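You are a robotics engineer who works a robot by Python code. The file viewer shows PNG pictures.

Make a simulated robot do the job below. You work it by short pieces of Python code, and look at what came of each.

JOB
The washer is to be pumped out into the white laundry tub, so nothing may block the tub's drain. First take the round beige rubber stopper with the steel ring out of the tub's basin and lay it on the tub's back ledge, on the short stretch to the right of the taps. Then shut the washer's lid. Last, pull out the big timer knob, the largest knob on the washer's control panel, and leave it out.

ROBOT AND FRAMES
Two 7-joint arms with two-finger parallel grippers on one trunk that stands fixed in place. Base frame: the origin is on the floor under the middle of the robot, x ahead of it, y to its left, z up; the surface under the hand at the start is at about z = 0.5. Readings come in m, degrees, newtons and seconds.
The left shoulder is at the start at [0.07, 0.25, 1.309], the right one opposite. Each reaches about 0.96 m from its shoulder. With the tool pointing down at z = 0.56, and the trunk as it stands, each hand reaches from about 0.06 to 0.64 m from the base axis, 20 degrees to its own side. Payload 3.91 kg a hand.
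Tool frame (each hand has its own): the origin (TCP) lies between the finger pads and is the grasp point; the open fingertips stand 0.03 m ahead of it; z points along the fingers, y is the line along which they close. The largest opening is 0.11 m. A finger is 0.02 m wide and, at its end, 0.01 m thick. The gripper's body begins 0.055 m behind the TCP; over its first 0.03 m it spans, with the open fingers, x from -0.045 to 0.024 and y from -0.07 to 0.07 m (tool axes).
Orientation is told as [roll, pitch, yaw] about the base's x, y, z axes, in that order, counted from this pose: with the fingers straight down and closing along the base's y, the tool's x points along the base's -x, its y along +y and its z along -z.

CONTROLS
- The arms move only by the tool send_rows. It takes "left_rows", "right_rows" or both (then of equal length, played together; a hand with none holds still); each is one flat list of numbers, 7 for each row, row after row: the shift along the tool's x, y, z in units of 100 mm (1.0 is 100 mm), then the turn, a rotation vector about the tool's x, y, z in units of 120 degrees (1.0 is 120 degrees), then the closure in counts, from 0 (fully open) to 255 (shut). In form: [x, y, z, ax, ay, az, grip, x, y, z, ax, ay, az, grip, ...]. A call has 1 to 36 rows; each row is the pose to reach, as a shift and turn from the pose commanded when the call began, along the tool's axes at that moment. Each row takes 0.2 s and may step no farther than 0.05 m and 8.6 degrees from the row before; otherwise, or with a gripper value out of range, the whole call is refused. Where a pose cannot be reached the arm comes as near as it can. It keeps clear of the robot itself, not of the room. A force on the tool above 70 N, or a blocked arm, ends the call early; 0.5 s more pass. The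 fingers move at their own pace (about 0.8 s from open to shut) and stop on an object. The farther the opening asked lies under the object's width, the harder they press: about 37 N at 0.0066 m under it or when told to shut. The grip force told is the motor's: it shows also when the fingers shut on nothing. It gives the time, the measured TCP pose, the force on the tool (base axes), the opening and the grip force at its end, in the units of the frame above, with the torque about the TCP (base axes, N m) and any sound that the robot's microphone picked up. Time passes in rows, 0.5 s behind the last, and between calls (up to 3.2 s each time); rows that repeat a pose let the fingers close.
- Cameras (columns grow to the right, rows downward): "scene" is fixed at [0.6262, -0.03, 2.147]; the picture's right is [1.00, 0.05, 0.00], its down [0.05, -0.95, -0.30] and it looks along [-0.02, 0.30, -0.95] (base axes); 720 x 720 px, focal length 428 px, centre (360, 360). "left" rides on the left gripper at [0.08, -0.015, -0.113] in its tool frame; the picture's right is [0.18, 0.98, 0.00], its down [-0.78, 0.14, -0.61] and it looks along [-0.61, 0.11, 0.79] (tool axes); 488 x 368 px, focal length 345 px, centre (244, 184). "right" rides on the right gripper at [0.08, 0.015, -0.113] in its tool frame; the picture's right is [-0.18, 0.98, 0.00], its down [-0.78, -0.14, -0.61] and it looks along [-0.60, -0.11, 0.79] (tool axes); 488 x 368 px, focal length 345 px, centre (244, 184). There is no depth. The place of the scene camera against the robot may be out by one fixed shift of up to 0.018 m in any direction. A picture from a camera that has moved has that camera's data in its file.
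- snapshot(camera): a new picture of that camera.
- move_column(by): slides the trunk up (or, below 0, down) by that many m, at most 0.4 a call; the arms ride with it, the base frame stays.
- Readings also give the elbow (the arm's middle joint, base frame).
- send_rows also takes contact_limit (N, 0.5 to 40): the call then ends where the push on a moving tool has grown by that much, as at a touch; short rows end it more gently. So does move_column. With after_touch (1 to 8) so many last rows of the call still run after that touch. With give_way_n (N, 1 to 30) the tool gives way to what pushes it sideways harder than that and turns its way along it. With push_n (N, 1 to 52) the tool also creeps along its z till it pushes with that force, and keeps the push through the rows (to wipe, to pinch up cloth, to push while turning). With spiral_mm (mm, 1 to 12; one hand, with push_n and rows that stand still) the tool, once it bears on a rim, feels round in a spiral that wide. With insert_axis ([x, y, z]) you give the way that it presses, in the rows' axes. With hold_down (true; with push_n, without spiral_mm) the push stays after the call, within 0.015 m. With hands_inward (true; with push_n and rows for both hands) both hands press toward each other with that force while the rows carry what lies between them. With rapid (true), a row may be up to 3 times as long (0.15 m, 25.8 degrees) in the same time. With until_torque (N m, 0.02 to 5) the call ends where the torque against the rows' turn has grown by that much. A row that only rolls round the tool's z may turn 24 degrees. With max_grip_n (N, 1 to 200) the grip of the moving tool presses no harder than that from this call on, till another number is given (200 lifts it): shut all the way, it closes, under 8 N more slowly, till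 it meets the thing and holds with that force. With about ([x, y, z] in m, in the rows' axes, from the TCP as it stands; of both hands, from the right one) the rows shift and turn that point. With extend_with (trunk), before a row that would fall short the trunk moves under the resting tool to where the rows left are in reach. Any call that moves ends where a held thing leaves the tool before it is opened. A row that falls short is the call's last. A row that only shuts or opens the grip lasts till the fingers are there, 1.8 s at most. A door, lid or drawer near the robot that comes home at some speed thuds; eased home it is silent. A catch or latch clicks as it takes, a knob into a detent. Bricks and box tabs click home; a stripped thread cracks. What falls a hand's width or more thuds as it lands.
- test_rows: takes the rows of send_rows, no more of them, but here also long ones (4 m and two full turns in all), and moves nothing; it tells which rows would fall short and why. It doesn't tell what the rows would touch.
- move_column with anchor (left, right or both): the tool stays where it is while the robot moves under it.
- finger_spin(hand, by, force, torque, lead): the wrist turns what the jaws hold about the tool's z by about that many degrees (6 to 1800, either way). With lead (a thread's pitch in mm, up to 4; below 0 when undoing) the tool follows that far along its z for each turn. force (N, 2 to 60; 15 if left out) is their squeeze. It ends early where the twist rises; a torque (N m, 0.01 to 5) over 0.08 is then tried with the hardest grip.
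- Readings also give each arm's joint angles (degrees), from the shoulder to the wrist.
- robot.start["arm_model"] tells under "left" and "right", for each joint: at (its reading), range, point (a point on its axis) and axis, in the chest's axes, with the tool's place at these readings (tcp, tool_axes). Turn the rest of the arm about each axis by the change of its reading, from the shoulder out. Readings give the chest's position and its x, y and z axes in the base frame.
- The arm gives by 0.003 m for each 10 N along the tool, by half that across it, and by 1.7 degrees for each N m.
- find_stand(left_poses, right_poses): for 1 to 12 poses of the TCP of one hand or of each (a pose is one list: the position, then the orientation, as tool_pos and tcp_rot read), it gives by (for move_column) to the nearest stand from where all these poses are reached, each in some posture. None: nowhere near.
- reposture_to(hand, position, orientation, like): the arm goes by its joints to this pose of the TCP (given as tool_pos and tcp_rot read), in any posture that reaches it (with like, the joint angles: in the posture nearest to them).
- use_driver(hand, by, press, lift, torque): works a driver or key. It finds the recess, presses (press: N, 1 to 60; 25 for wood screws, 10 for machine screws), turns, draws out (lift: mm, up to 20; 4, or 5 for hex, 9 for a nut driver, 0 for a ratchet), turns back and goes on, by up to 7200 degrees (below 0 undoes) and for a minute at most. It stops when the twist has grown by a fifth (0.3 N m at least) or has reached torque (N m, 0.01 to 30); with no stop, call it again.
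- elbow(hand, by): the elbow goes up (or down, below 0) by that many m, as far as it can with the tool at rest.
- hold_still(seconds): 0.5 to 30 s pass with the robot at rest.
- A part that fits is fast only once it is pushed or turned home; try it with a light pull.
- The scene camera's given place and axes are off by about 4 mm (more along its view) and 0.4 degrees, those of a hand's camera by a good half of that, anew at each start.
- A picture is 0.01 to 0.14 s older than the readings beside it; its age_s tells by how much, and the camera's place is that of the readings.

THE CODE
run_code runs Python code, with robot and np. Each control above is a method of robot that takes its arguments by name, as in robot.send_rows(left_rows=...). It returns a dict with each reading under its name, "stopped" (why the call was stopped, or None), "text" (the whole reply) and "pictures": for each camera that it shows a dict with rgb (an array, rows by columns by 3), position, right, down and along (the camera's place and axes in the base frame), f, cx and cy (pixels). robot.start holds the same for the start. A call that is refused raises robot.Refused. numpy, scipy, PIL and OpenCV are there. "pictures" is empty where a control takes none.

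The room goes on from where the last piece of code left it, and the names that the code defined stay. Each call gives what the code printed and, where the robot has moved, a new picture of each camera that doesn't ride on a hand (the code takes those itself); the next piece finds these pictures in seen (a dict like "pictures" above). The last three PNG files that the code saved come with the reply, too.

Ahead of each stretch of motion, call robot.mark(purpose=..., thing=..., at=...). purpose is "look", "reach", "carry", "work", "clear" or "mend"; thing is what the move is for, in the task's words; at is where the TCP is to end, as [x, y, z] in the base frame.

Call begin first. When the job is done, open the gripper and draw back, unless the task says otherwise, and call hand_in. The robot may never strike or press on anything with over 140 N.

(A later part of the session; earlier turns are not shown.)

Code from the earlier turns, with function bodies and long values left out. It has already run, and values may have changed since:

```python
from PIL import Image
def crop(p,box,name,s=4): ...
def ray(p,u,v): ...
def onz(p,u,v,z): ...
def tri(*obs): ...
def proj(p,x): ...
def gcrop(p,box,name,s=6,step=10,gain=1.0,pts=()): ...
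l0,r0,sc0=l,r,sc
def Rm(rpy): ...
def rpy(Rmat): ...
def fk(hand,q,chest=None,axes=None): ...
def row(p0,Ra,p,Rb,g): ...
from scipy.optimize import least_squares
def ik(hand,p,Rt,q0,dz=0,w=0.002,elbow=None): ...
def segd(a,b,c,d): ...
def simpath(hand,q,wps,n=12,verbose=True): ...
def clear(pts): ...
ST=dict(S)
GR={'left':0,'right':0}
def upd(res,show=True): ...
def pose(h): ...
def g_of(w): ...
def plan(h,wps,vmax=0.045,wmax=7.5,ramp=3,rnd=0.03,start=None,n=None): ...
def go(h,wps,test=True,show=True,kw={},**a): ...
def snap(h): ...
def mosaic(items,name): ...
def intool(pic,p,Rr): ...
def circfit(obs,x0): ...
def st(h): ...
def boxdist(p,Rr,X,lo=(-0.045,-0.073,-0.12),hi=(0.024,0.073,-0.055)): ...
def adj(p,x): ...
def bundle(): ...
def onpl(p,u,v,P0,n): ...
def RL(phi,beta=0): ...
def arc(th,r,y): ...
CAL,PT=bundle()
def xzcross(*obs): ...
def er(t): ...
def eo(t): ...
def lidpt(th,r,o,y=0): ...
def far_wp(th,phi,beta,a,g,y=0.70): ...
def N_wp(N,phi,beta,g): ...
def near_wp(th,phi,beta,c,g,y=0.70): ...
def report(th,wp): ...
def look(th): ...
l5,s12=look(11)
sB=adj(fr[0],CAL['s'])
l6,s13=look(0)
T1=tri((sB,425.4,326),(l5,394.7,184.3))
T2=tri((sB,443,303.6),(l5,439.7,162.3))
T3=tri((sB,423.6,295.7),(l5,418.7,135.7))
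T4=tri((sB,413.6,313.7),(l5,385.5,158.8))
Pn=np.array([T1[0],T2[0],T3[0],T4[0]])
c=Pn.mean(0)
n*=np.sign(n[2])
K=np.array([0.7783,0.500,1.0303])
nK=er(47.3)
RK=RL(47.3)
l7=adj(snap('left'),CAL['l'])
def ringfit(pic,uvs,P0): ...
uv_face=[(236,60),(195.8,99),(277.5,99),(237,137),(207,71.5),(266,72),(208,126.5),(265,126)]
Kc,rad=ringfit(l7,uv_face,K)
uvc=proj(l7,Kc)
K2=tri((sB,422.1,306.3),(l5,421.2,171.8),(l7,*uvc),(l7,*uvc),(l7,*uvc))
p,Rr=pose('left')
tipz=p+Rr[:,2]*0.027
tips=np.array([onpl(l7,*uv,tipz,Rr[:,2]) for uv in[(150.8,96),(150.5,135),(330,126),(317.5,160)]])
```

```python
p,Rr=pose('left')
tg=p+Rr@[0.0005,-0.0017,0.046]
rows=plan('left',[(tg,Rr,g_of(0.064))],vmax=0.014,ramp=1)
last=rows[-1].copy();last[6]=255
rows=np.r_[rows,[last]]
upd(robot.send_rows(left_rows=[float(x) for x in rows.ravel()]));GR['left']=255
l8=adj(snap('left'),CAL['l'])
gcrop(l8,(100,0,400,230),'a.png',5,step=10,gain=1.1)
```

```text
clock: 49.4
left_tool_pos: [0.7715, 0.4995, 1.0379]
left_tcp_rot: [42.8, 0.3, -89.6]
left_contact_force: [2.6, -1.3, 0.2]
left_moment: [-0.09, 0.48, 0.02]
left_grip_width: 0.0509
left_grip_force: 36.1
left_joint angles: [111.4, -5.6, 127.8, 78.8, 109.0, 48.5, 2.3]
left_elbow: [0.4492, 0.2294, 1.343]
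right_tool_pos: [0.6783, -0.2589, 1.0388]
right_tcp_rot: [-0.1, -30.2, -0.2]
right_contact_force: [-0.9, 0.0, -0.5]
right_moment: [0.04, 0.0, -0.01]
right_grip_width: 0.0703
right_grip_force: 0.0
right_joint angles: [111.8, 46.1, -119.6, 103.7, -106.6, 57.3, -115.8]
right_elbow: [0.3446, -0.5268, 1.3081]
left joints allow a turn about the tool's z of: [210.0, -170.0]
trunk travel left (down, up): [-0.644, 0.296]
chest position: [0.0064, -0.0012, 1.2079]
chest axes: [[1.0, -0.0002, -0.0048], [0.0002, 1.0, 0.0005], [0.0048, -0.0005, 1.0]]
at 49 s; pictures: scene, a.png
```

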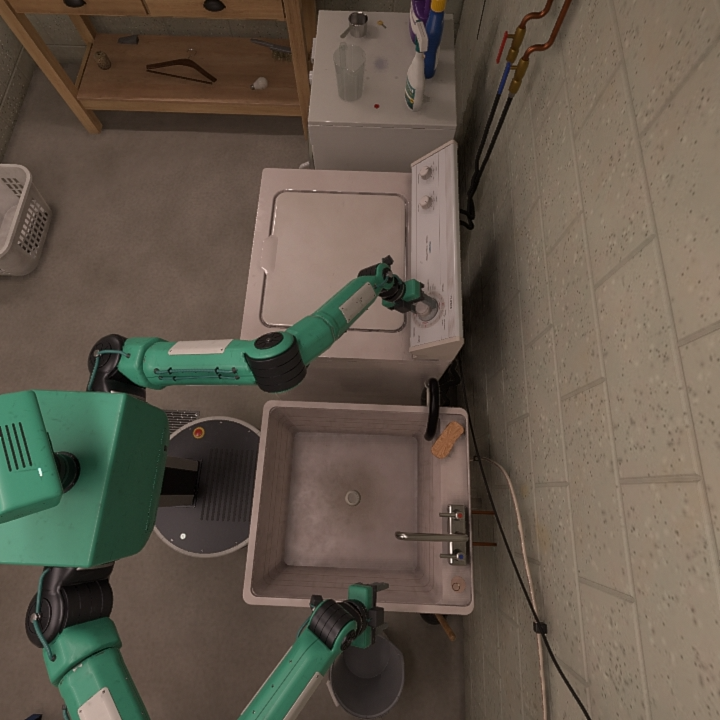

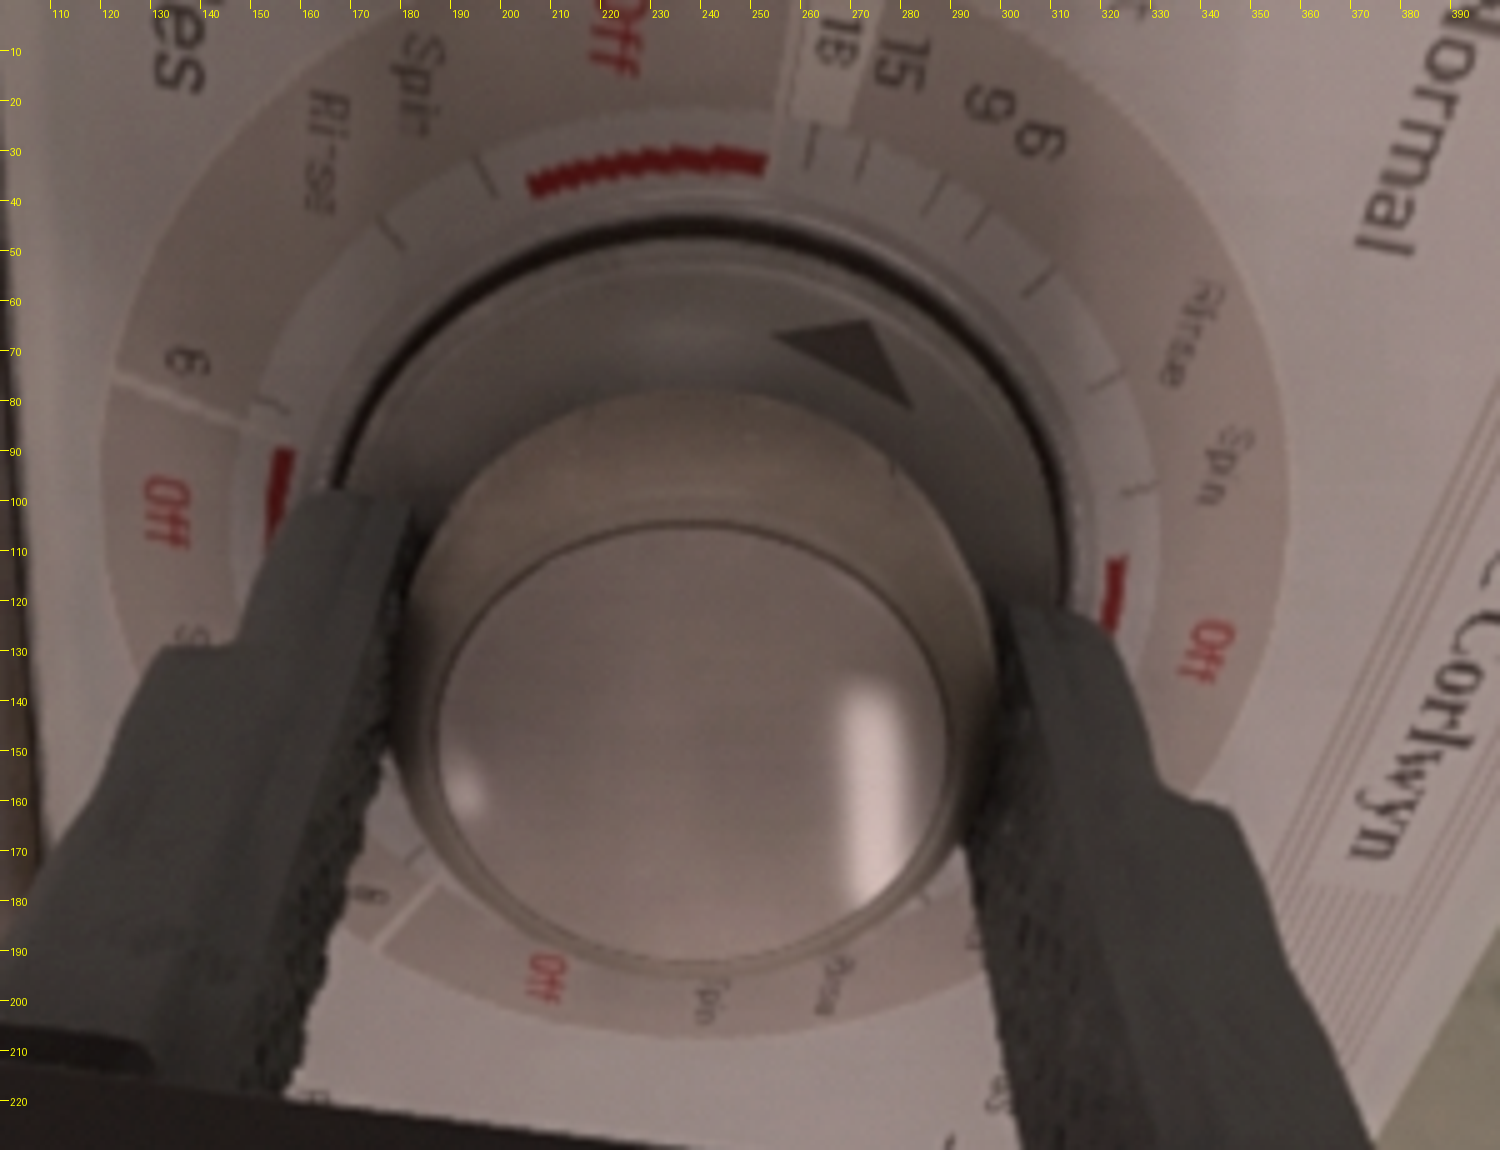

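```python
pg,Rr=pose('left')
robot.mark(purpose='work',thing='timer knob',at=[float(x) for x in pg+0.01*nK])
d=Rr.T@nK
rows=np.array([[*(d*0.002*k*10),0,0,0,255] for k in range(1,11)])
upd(robot.send_rows(left_rows=[float(x) for x in rows.ravel()],contact_limit=25))
print('moved',(pose('left')[0]-pg)@nK,'force',np.array(ST['left_contact_force'])@nK)
l9=adj(snap('left'),CAL['l'])
gcrop(l9,(100,0,400,230),'a.png',5,step=10,gain=1.1)
```

```text
clock: 52.0
left_tool_pos: [0.7693, 0.5008, 1.042]
left_tcp_rot: [43.1, 0.1, -89.7]
left_contact_force: [8.0, 0.2, -3.0]
left_moment: [-0.04, 0.35, 0.01]
left_grip_width: 0.0509
left_grip_force: 37.0
left_joint angles: [112.1, -6.1, 127.6, 80.3, 109.8, 49.0, 1.1]
left_elbow: [0.4449, 0.2234, 1.3467]
right_tool_pos: [0.68, -0.2571, 1.0391]
right_tcp_rot: [-0.1, -30.2, -0.1]
right_contact_force: [0.4, -0.2, 0.2]
right_moment: [0.02, 0.01, -0.03]
right_grip_width: 0.0703
right_grip_force: 0.1
right_joint angles: [111.9, 46.2, -119.6, 103.9, -106.7, 57.4, -115.7]
right_elbow: [0.343, -0.5248, 1.3084]
left joints allow a turn about the tool's z of: [210.0, -170.0]
trunk travel left (down, up): [-0.643, 0.297]
chest position: [0.0071, 0.0005, 1.2089]
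chest axes: [[1.0, 0.0004, -0.0065], [-0.0004, 1.0, -0.0001], [0.0065, 0.0001, 1.0]]
heard: click
stopped in row 10 (left hand): the force on the tool changed by as much as was asked; the commanded pose now lies on the row's line, as far along as the tool got
moved 0.004505101113824571 force -7.630021144394444
at 52 s; pictures: scene, a.png
```

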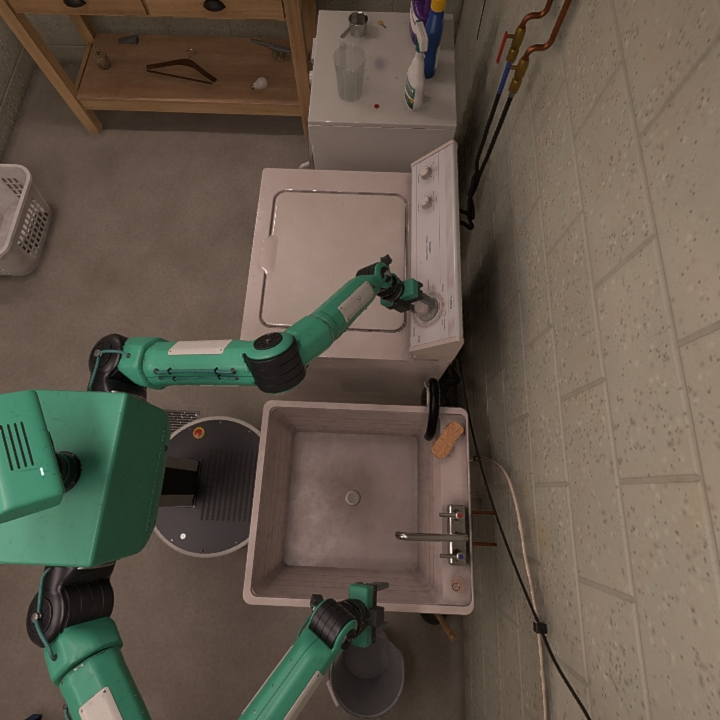

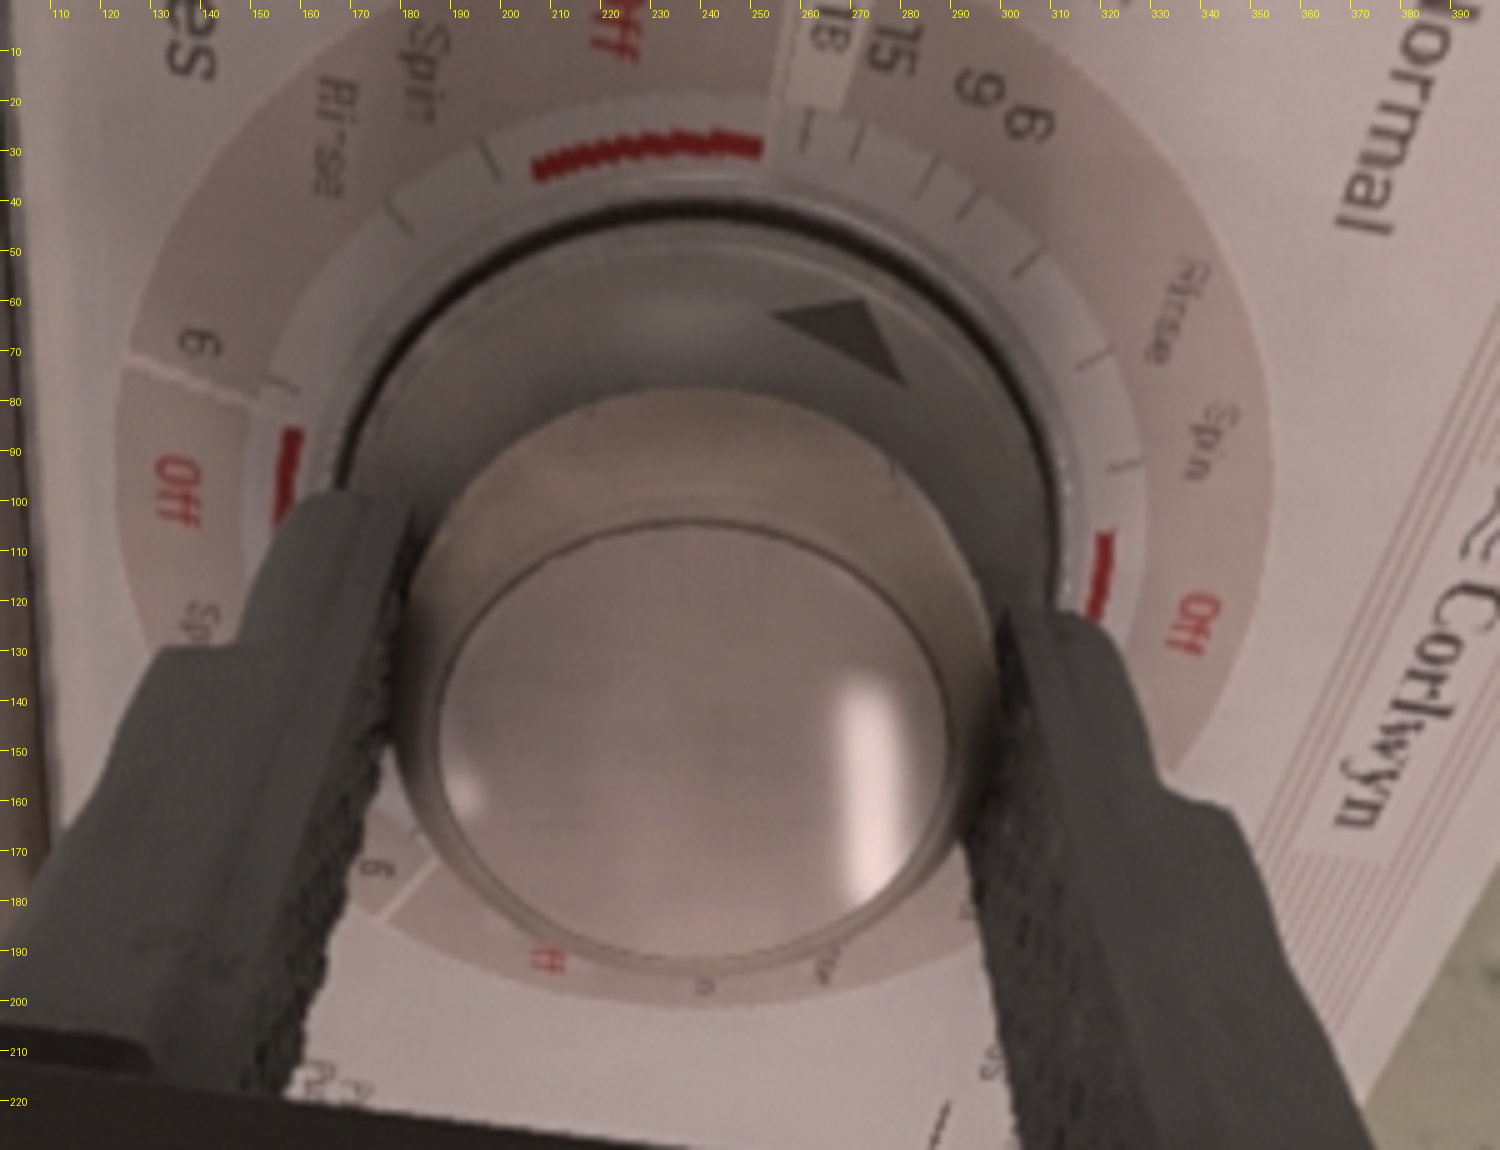

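```python
p,Rr=pose('left')
endL=p+0.15*nK
robot.mark(purpose='clear',thing='timer knob',at=[float(x) for x in endL])
g=round(g_of(0.075));GR['left']=g
rows=plan('left',[(p+0.04*nK,Rr,g),(endL,Rr,0)],vmax=0.035,ramp=3,rnd=0.01)
rows=np.r_[[[0,0,0,0,0,0,g]]*2,rows]
fl=[float(x) for x in rows.ravel()]
t=robot.test_rows(left_rows=fl)['text'];print(t)
if 'every row' in t: upd(robot.send_rows(left_rows=fl));GR['left']=0
l10=adj(snap('left'),CAL['l'])
gcrop(l10,(140,0,330,130),'a.png',7,step=10,gain=1.1)
fr=[snap('scene') for _ in range(4)]
sC=adj(fr[0],CAL['s']);sC['rgb']=np.mean([f['rgb'].astype(float) for f in fr],0)
mosaic([(sB,(400,280,460,335),13,1.3),(sC,(400,280,460,335),13,1.3)],'b.png')
```

```text
every row is in reach
clock: 56.2
left_tool_pos: [0.6636, 0.5017, 1.1538]
left_tcp_rot: [42.9, 0.2, -89.8]
left_contact_force: [-0.1, 0.1, -0.4]
left_moment: [-0.02, -0.03, 0.02]
left_grip_width: 0.1099
left_grip_force: 0.0
left_joint angles: [126.9, -11.6, 121.9, 99.3, 103.1, 58.4, -3.1]
left_elbow: [0.3944, 0.185, 1.4368]
right_tool_pos: [0.6792, -0.2586, 1.0394]
right_tcp_rot: [-0.1, -30.2, -0.2]
right_contact_force: [0.3, 0.6, -0.9]
right_moment: [0.0, -0.03, -0.01]
right_grip_width: 0.0703
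right_grip_force: 0.0
right_joint angles: [111.7, 46.1, -119.6, 103.5, -106.6, 57.3, -115.9]
right_elbow: [0.3412, -0.5235, 1.3055]
left joints allow a turn about the tool's z of: [210.0, -170.0]
trunk travel left (down, up): [-0.643, 0.297]
chest position: [0.0065, -0.0013, 1.2074]
chest axes: [[1.0, 0.0, -0.0041], [0.0, 1.0, 0.0003], [0.0041, -0.0003, 1.0]]
at 57 s; pictures: scene, a.png, t.png, b.png
```

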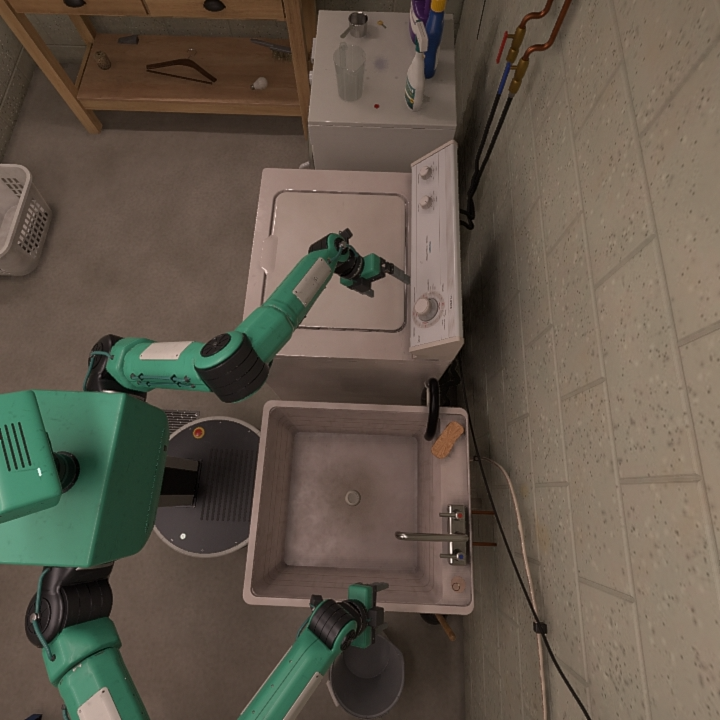

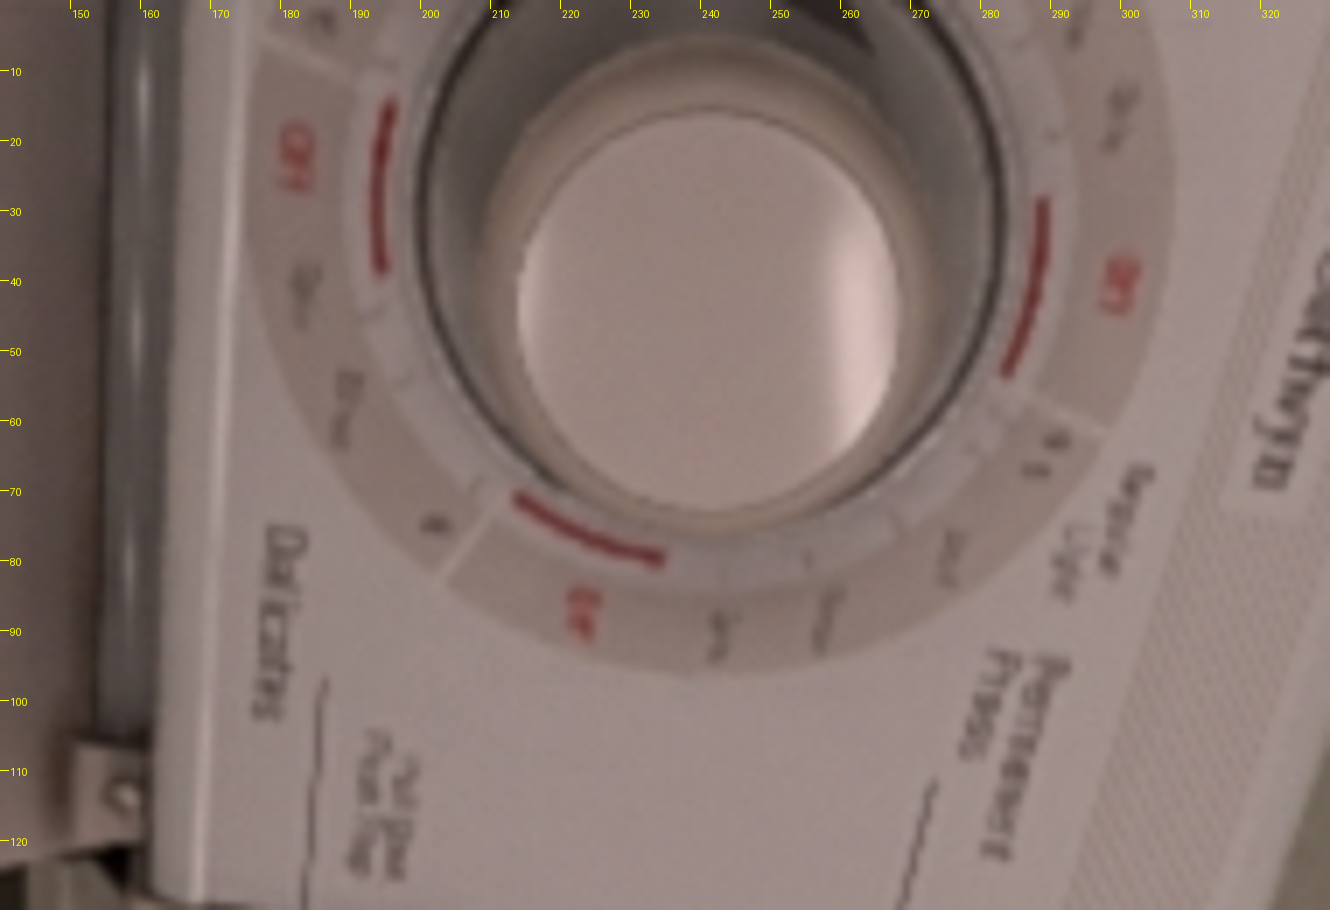

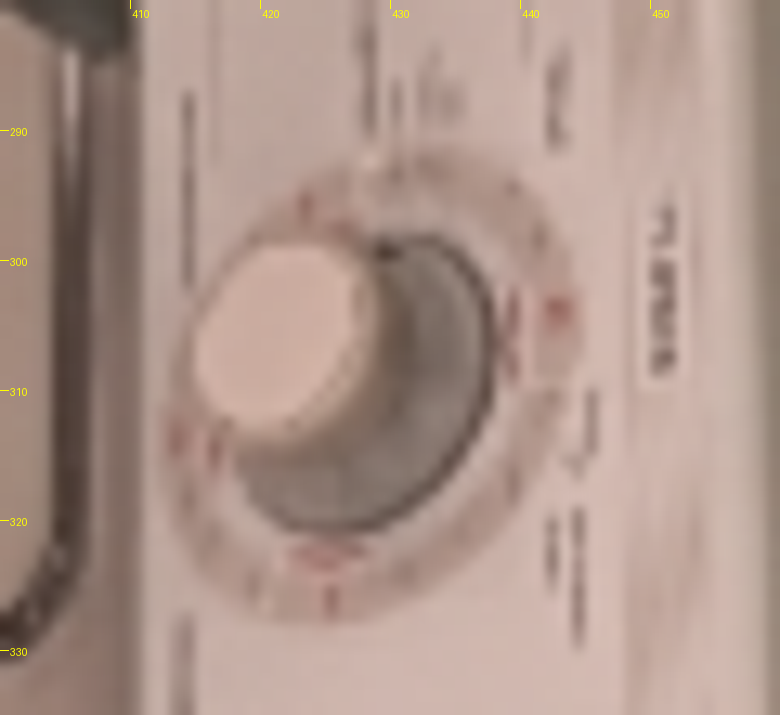

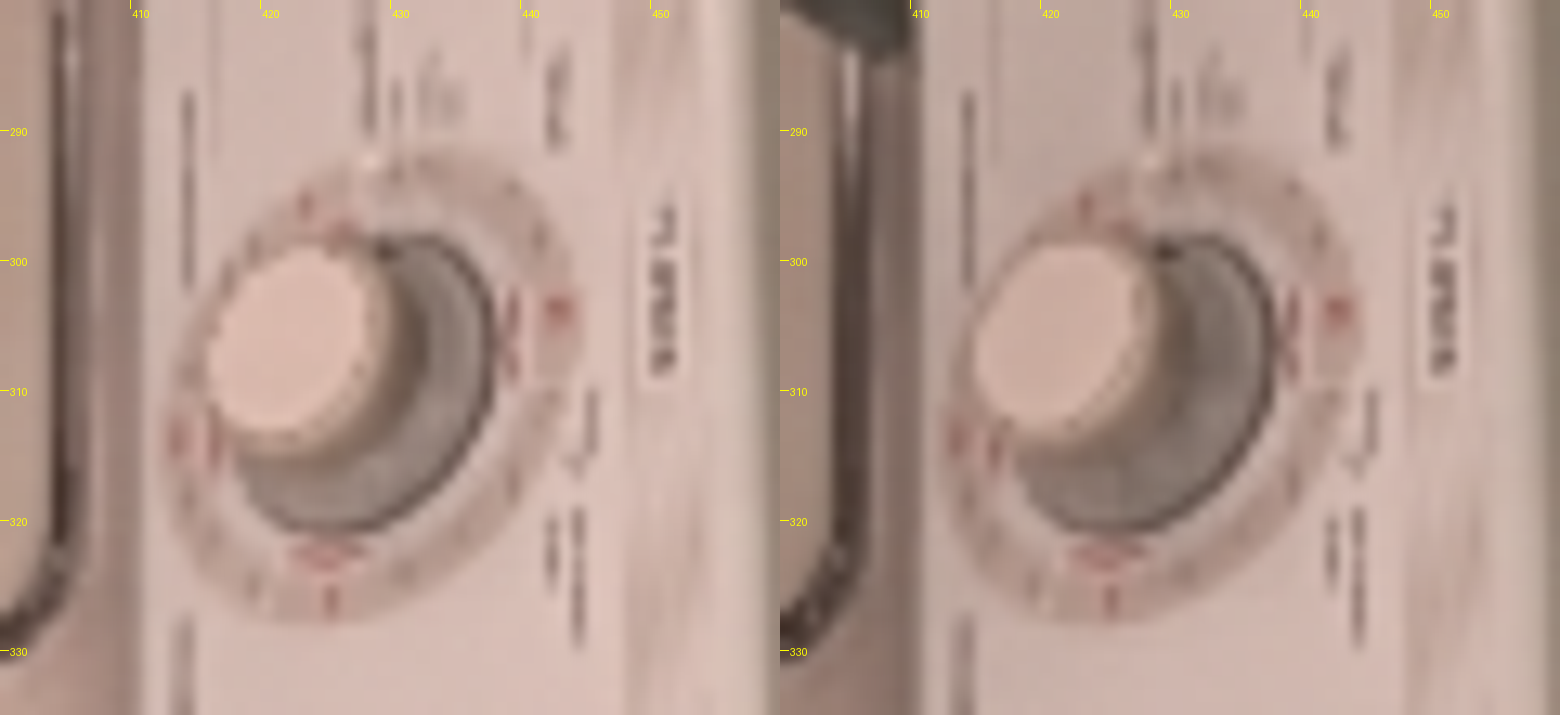

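```python
dpx=proj(sB,K+0.001*nK)-proj(sB,K);obs=np.array([420.95,305.8])-[422.1,306.3]
print('knob out by mm',obs@dpx/(dpx@dpx))
a=Image.fromarray(np.hstack([sc0['rgb'][0:640,230:500],sC['rgb'][0:640,230:500].astype(np.uint8)])).resize((1080,1280),Image.LANCZOS);a.save('a.png')
```

```text
knob out by mm 5.320620795600865
at 57 s; pictures: a.png
```

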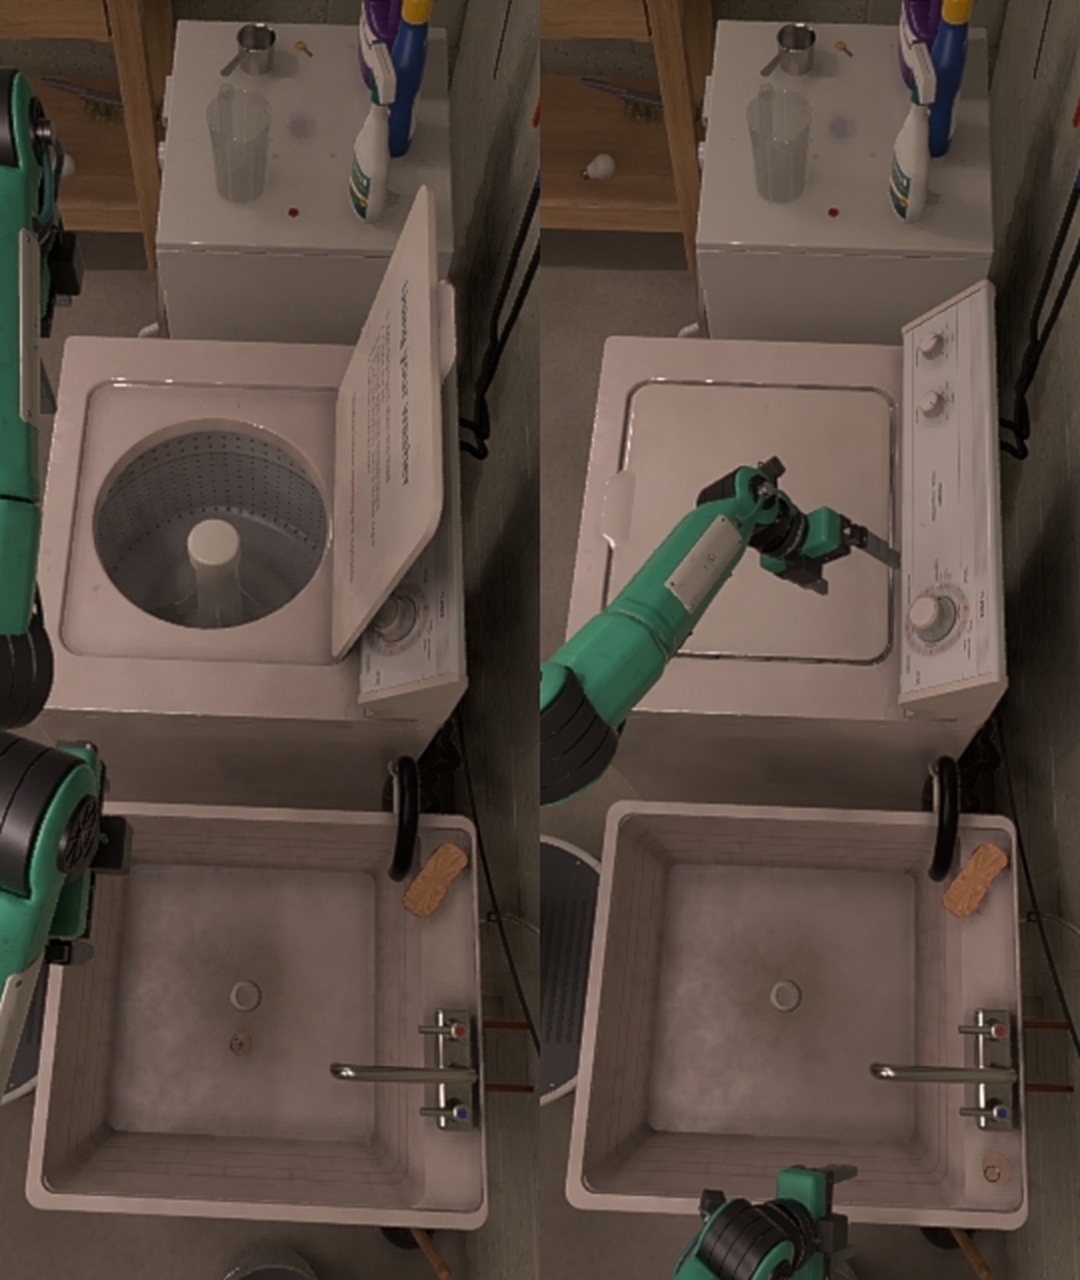

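Request:
hand_in()

```text
Handed in.
```

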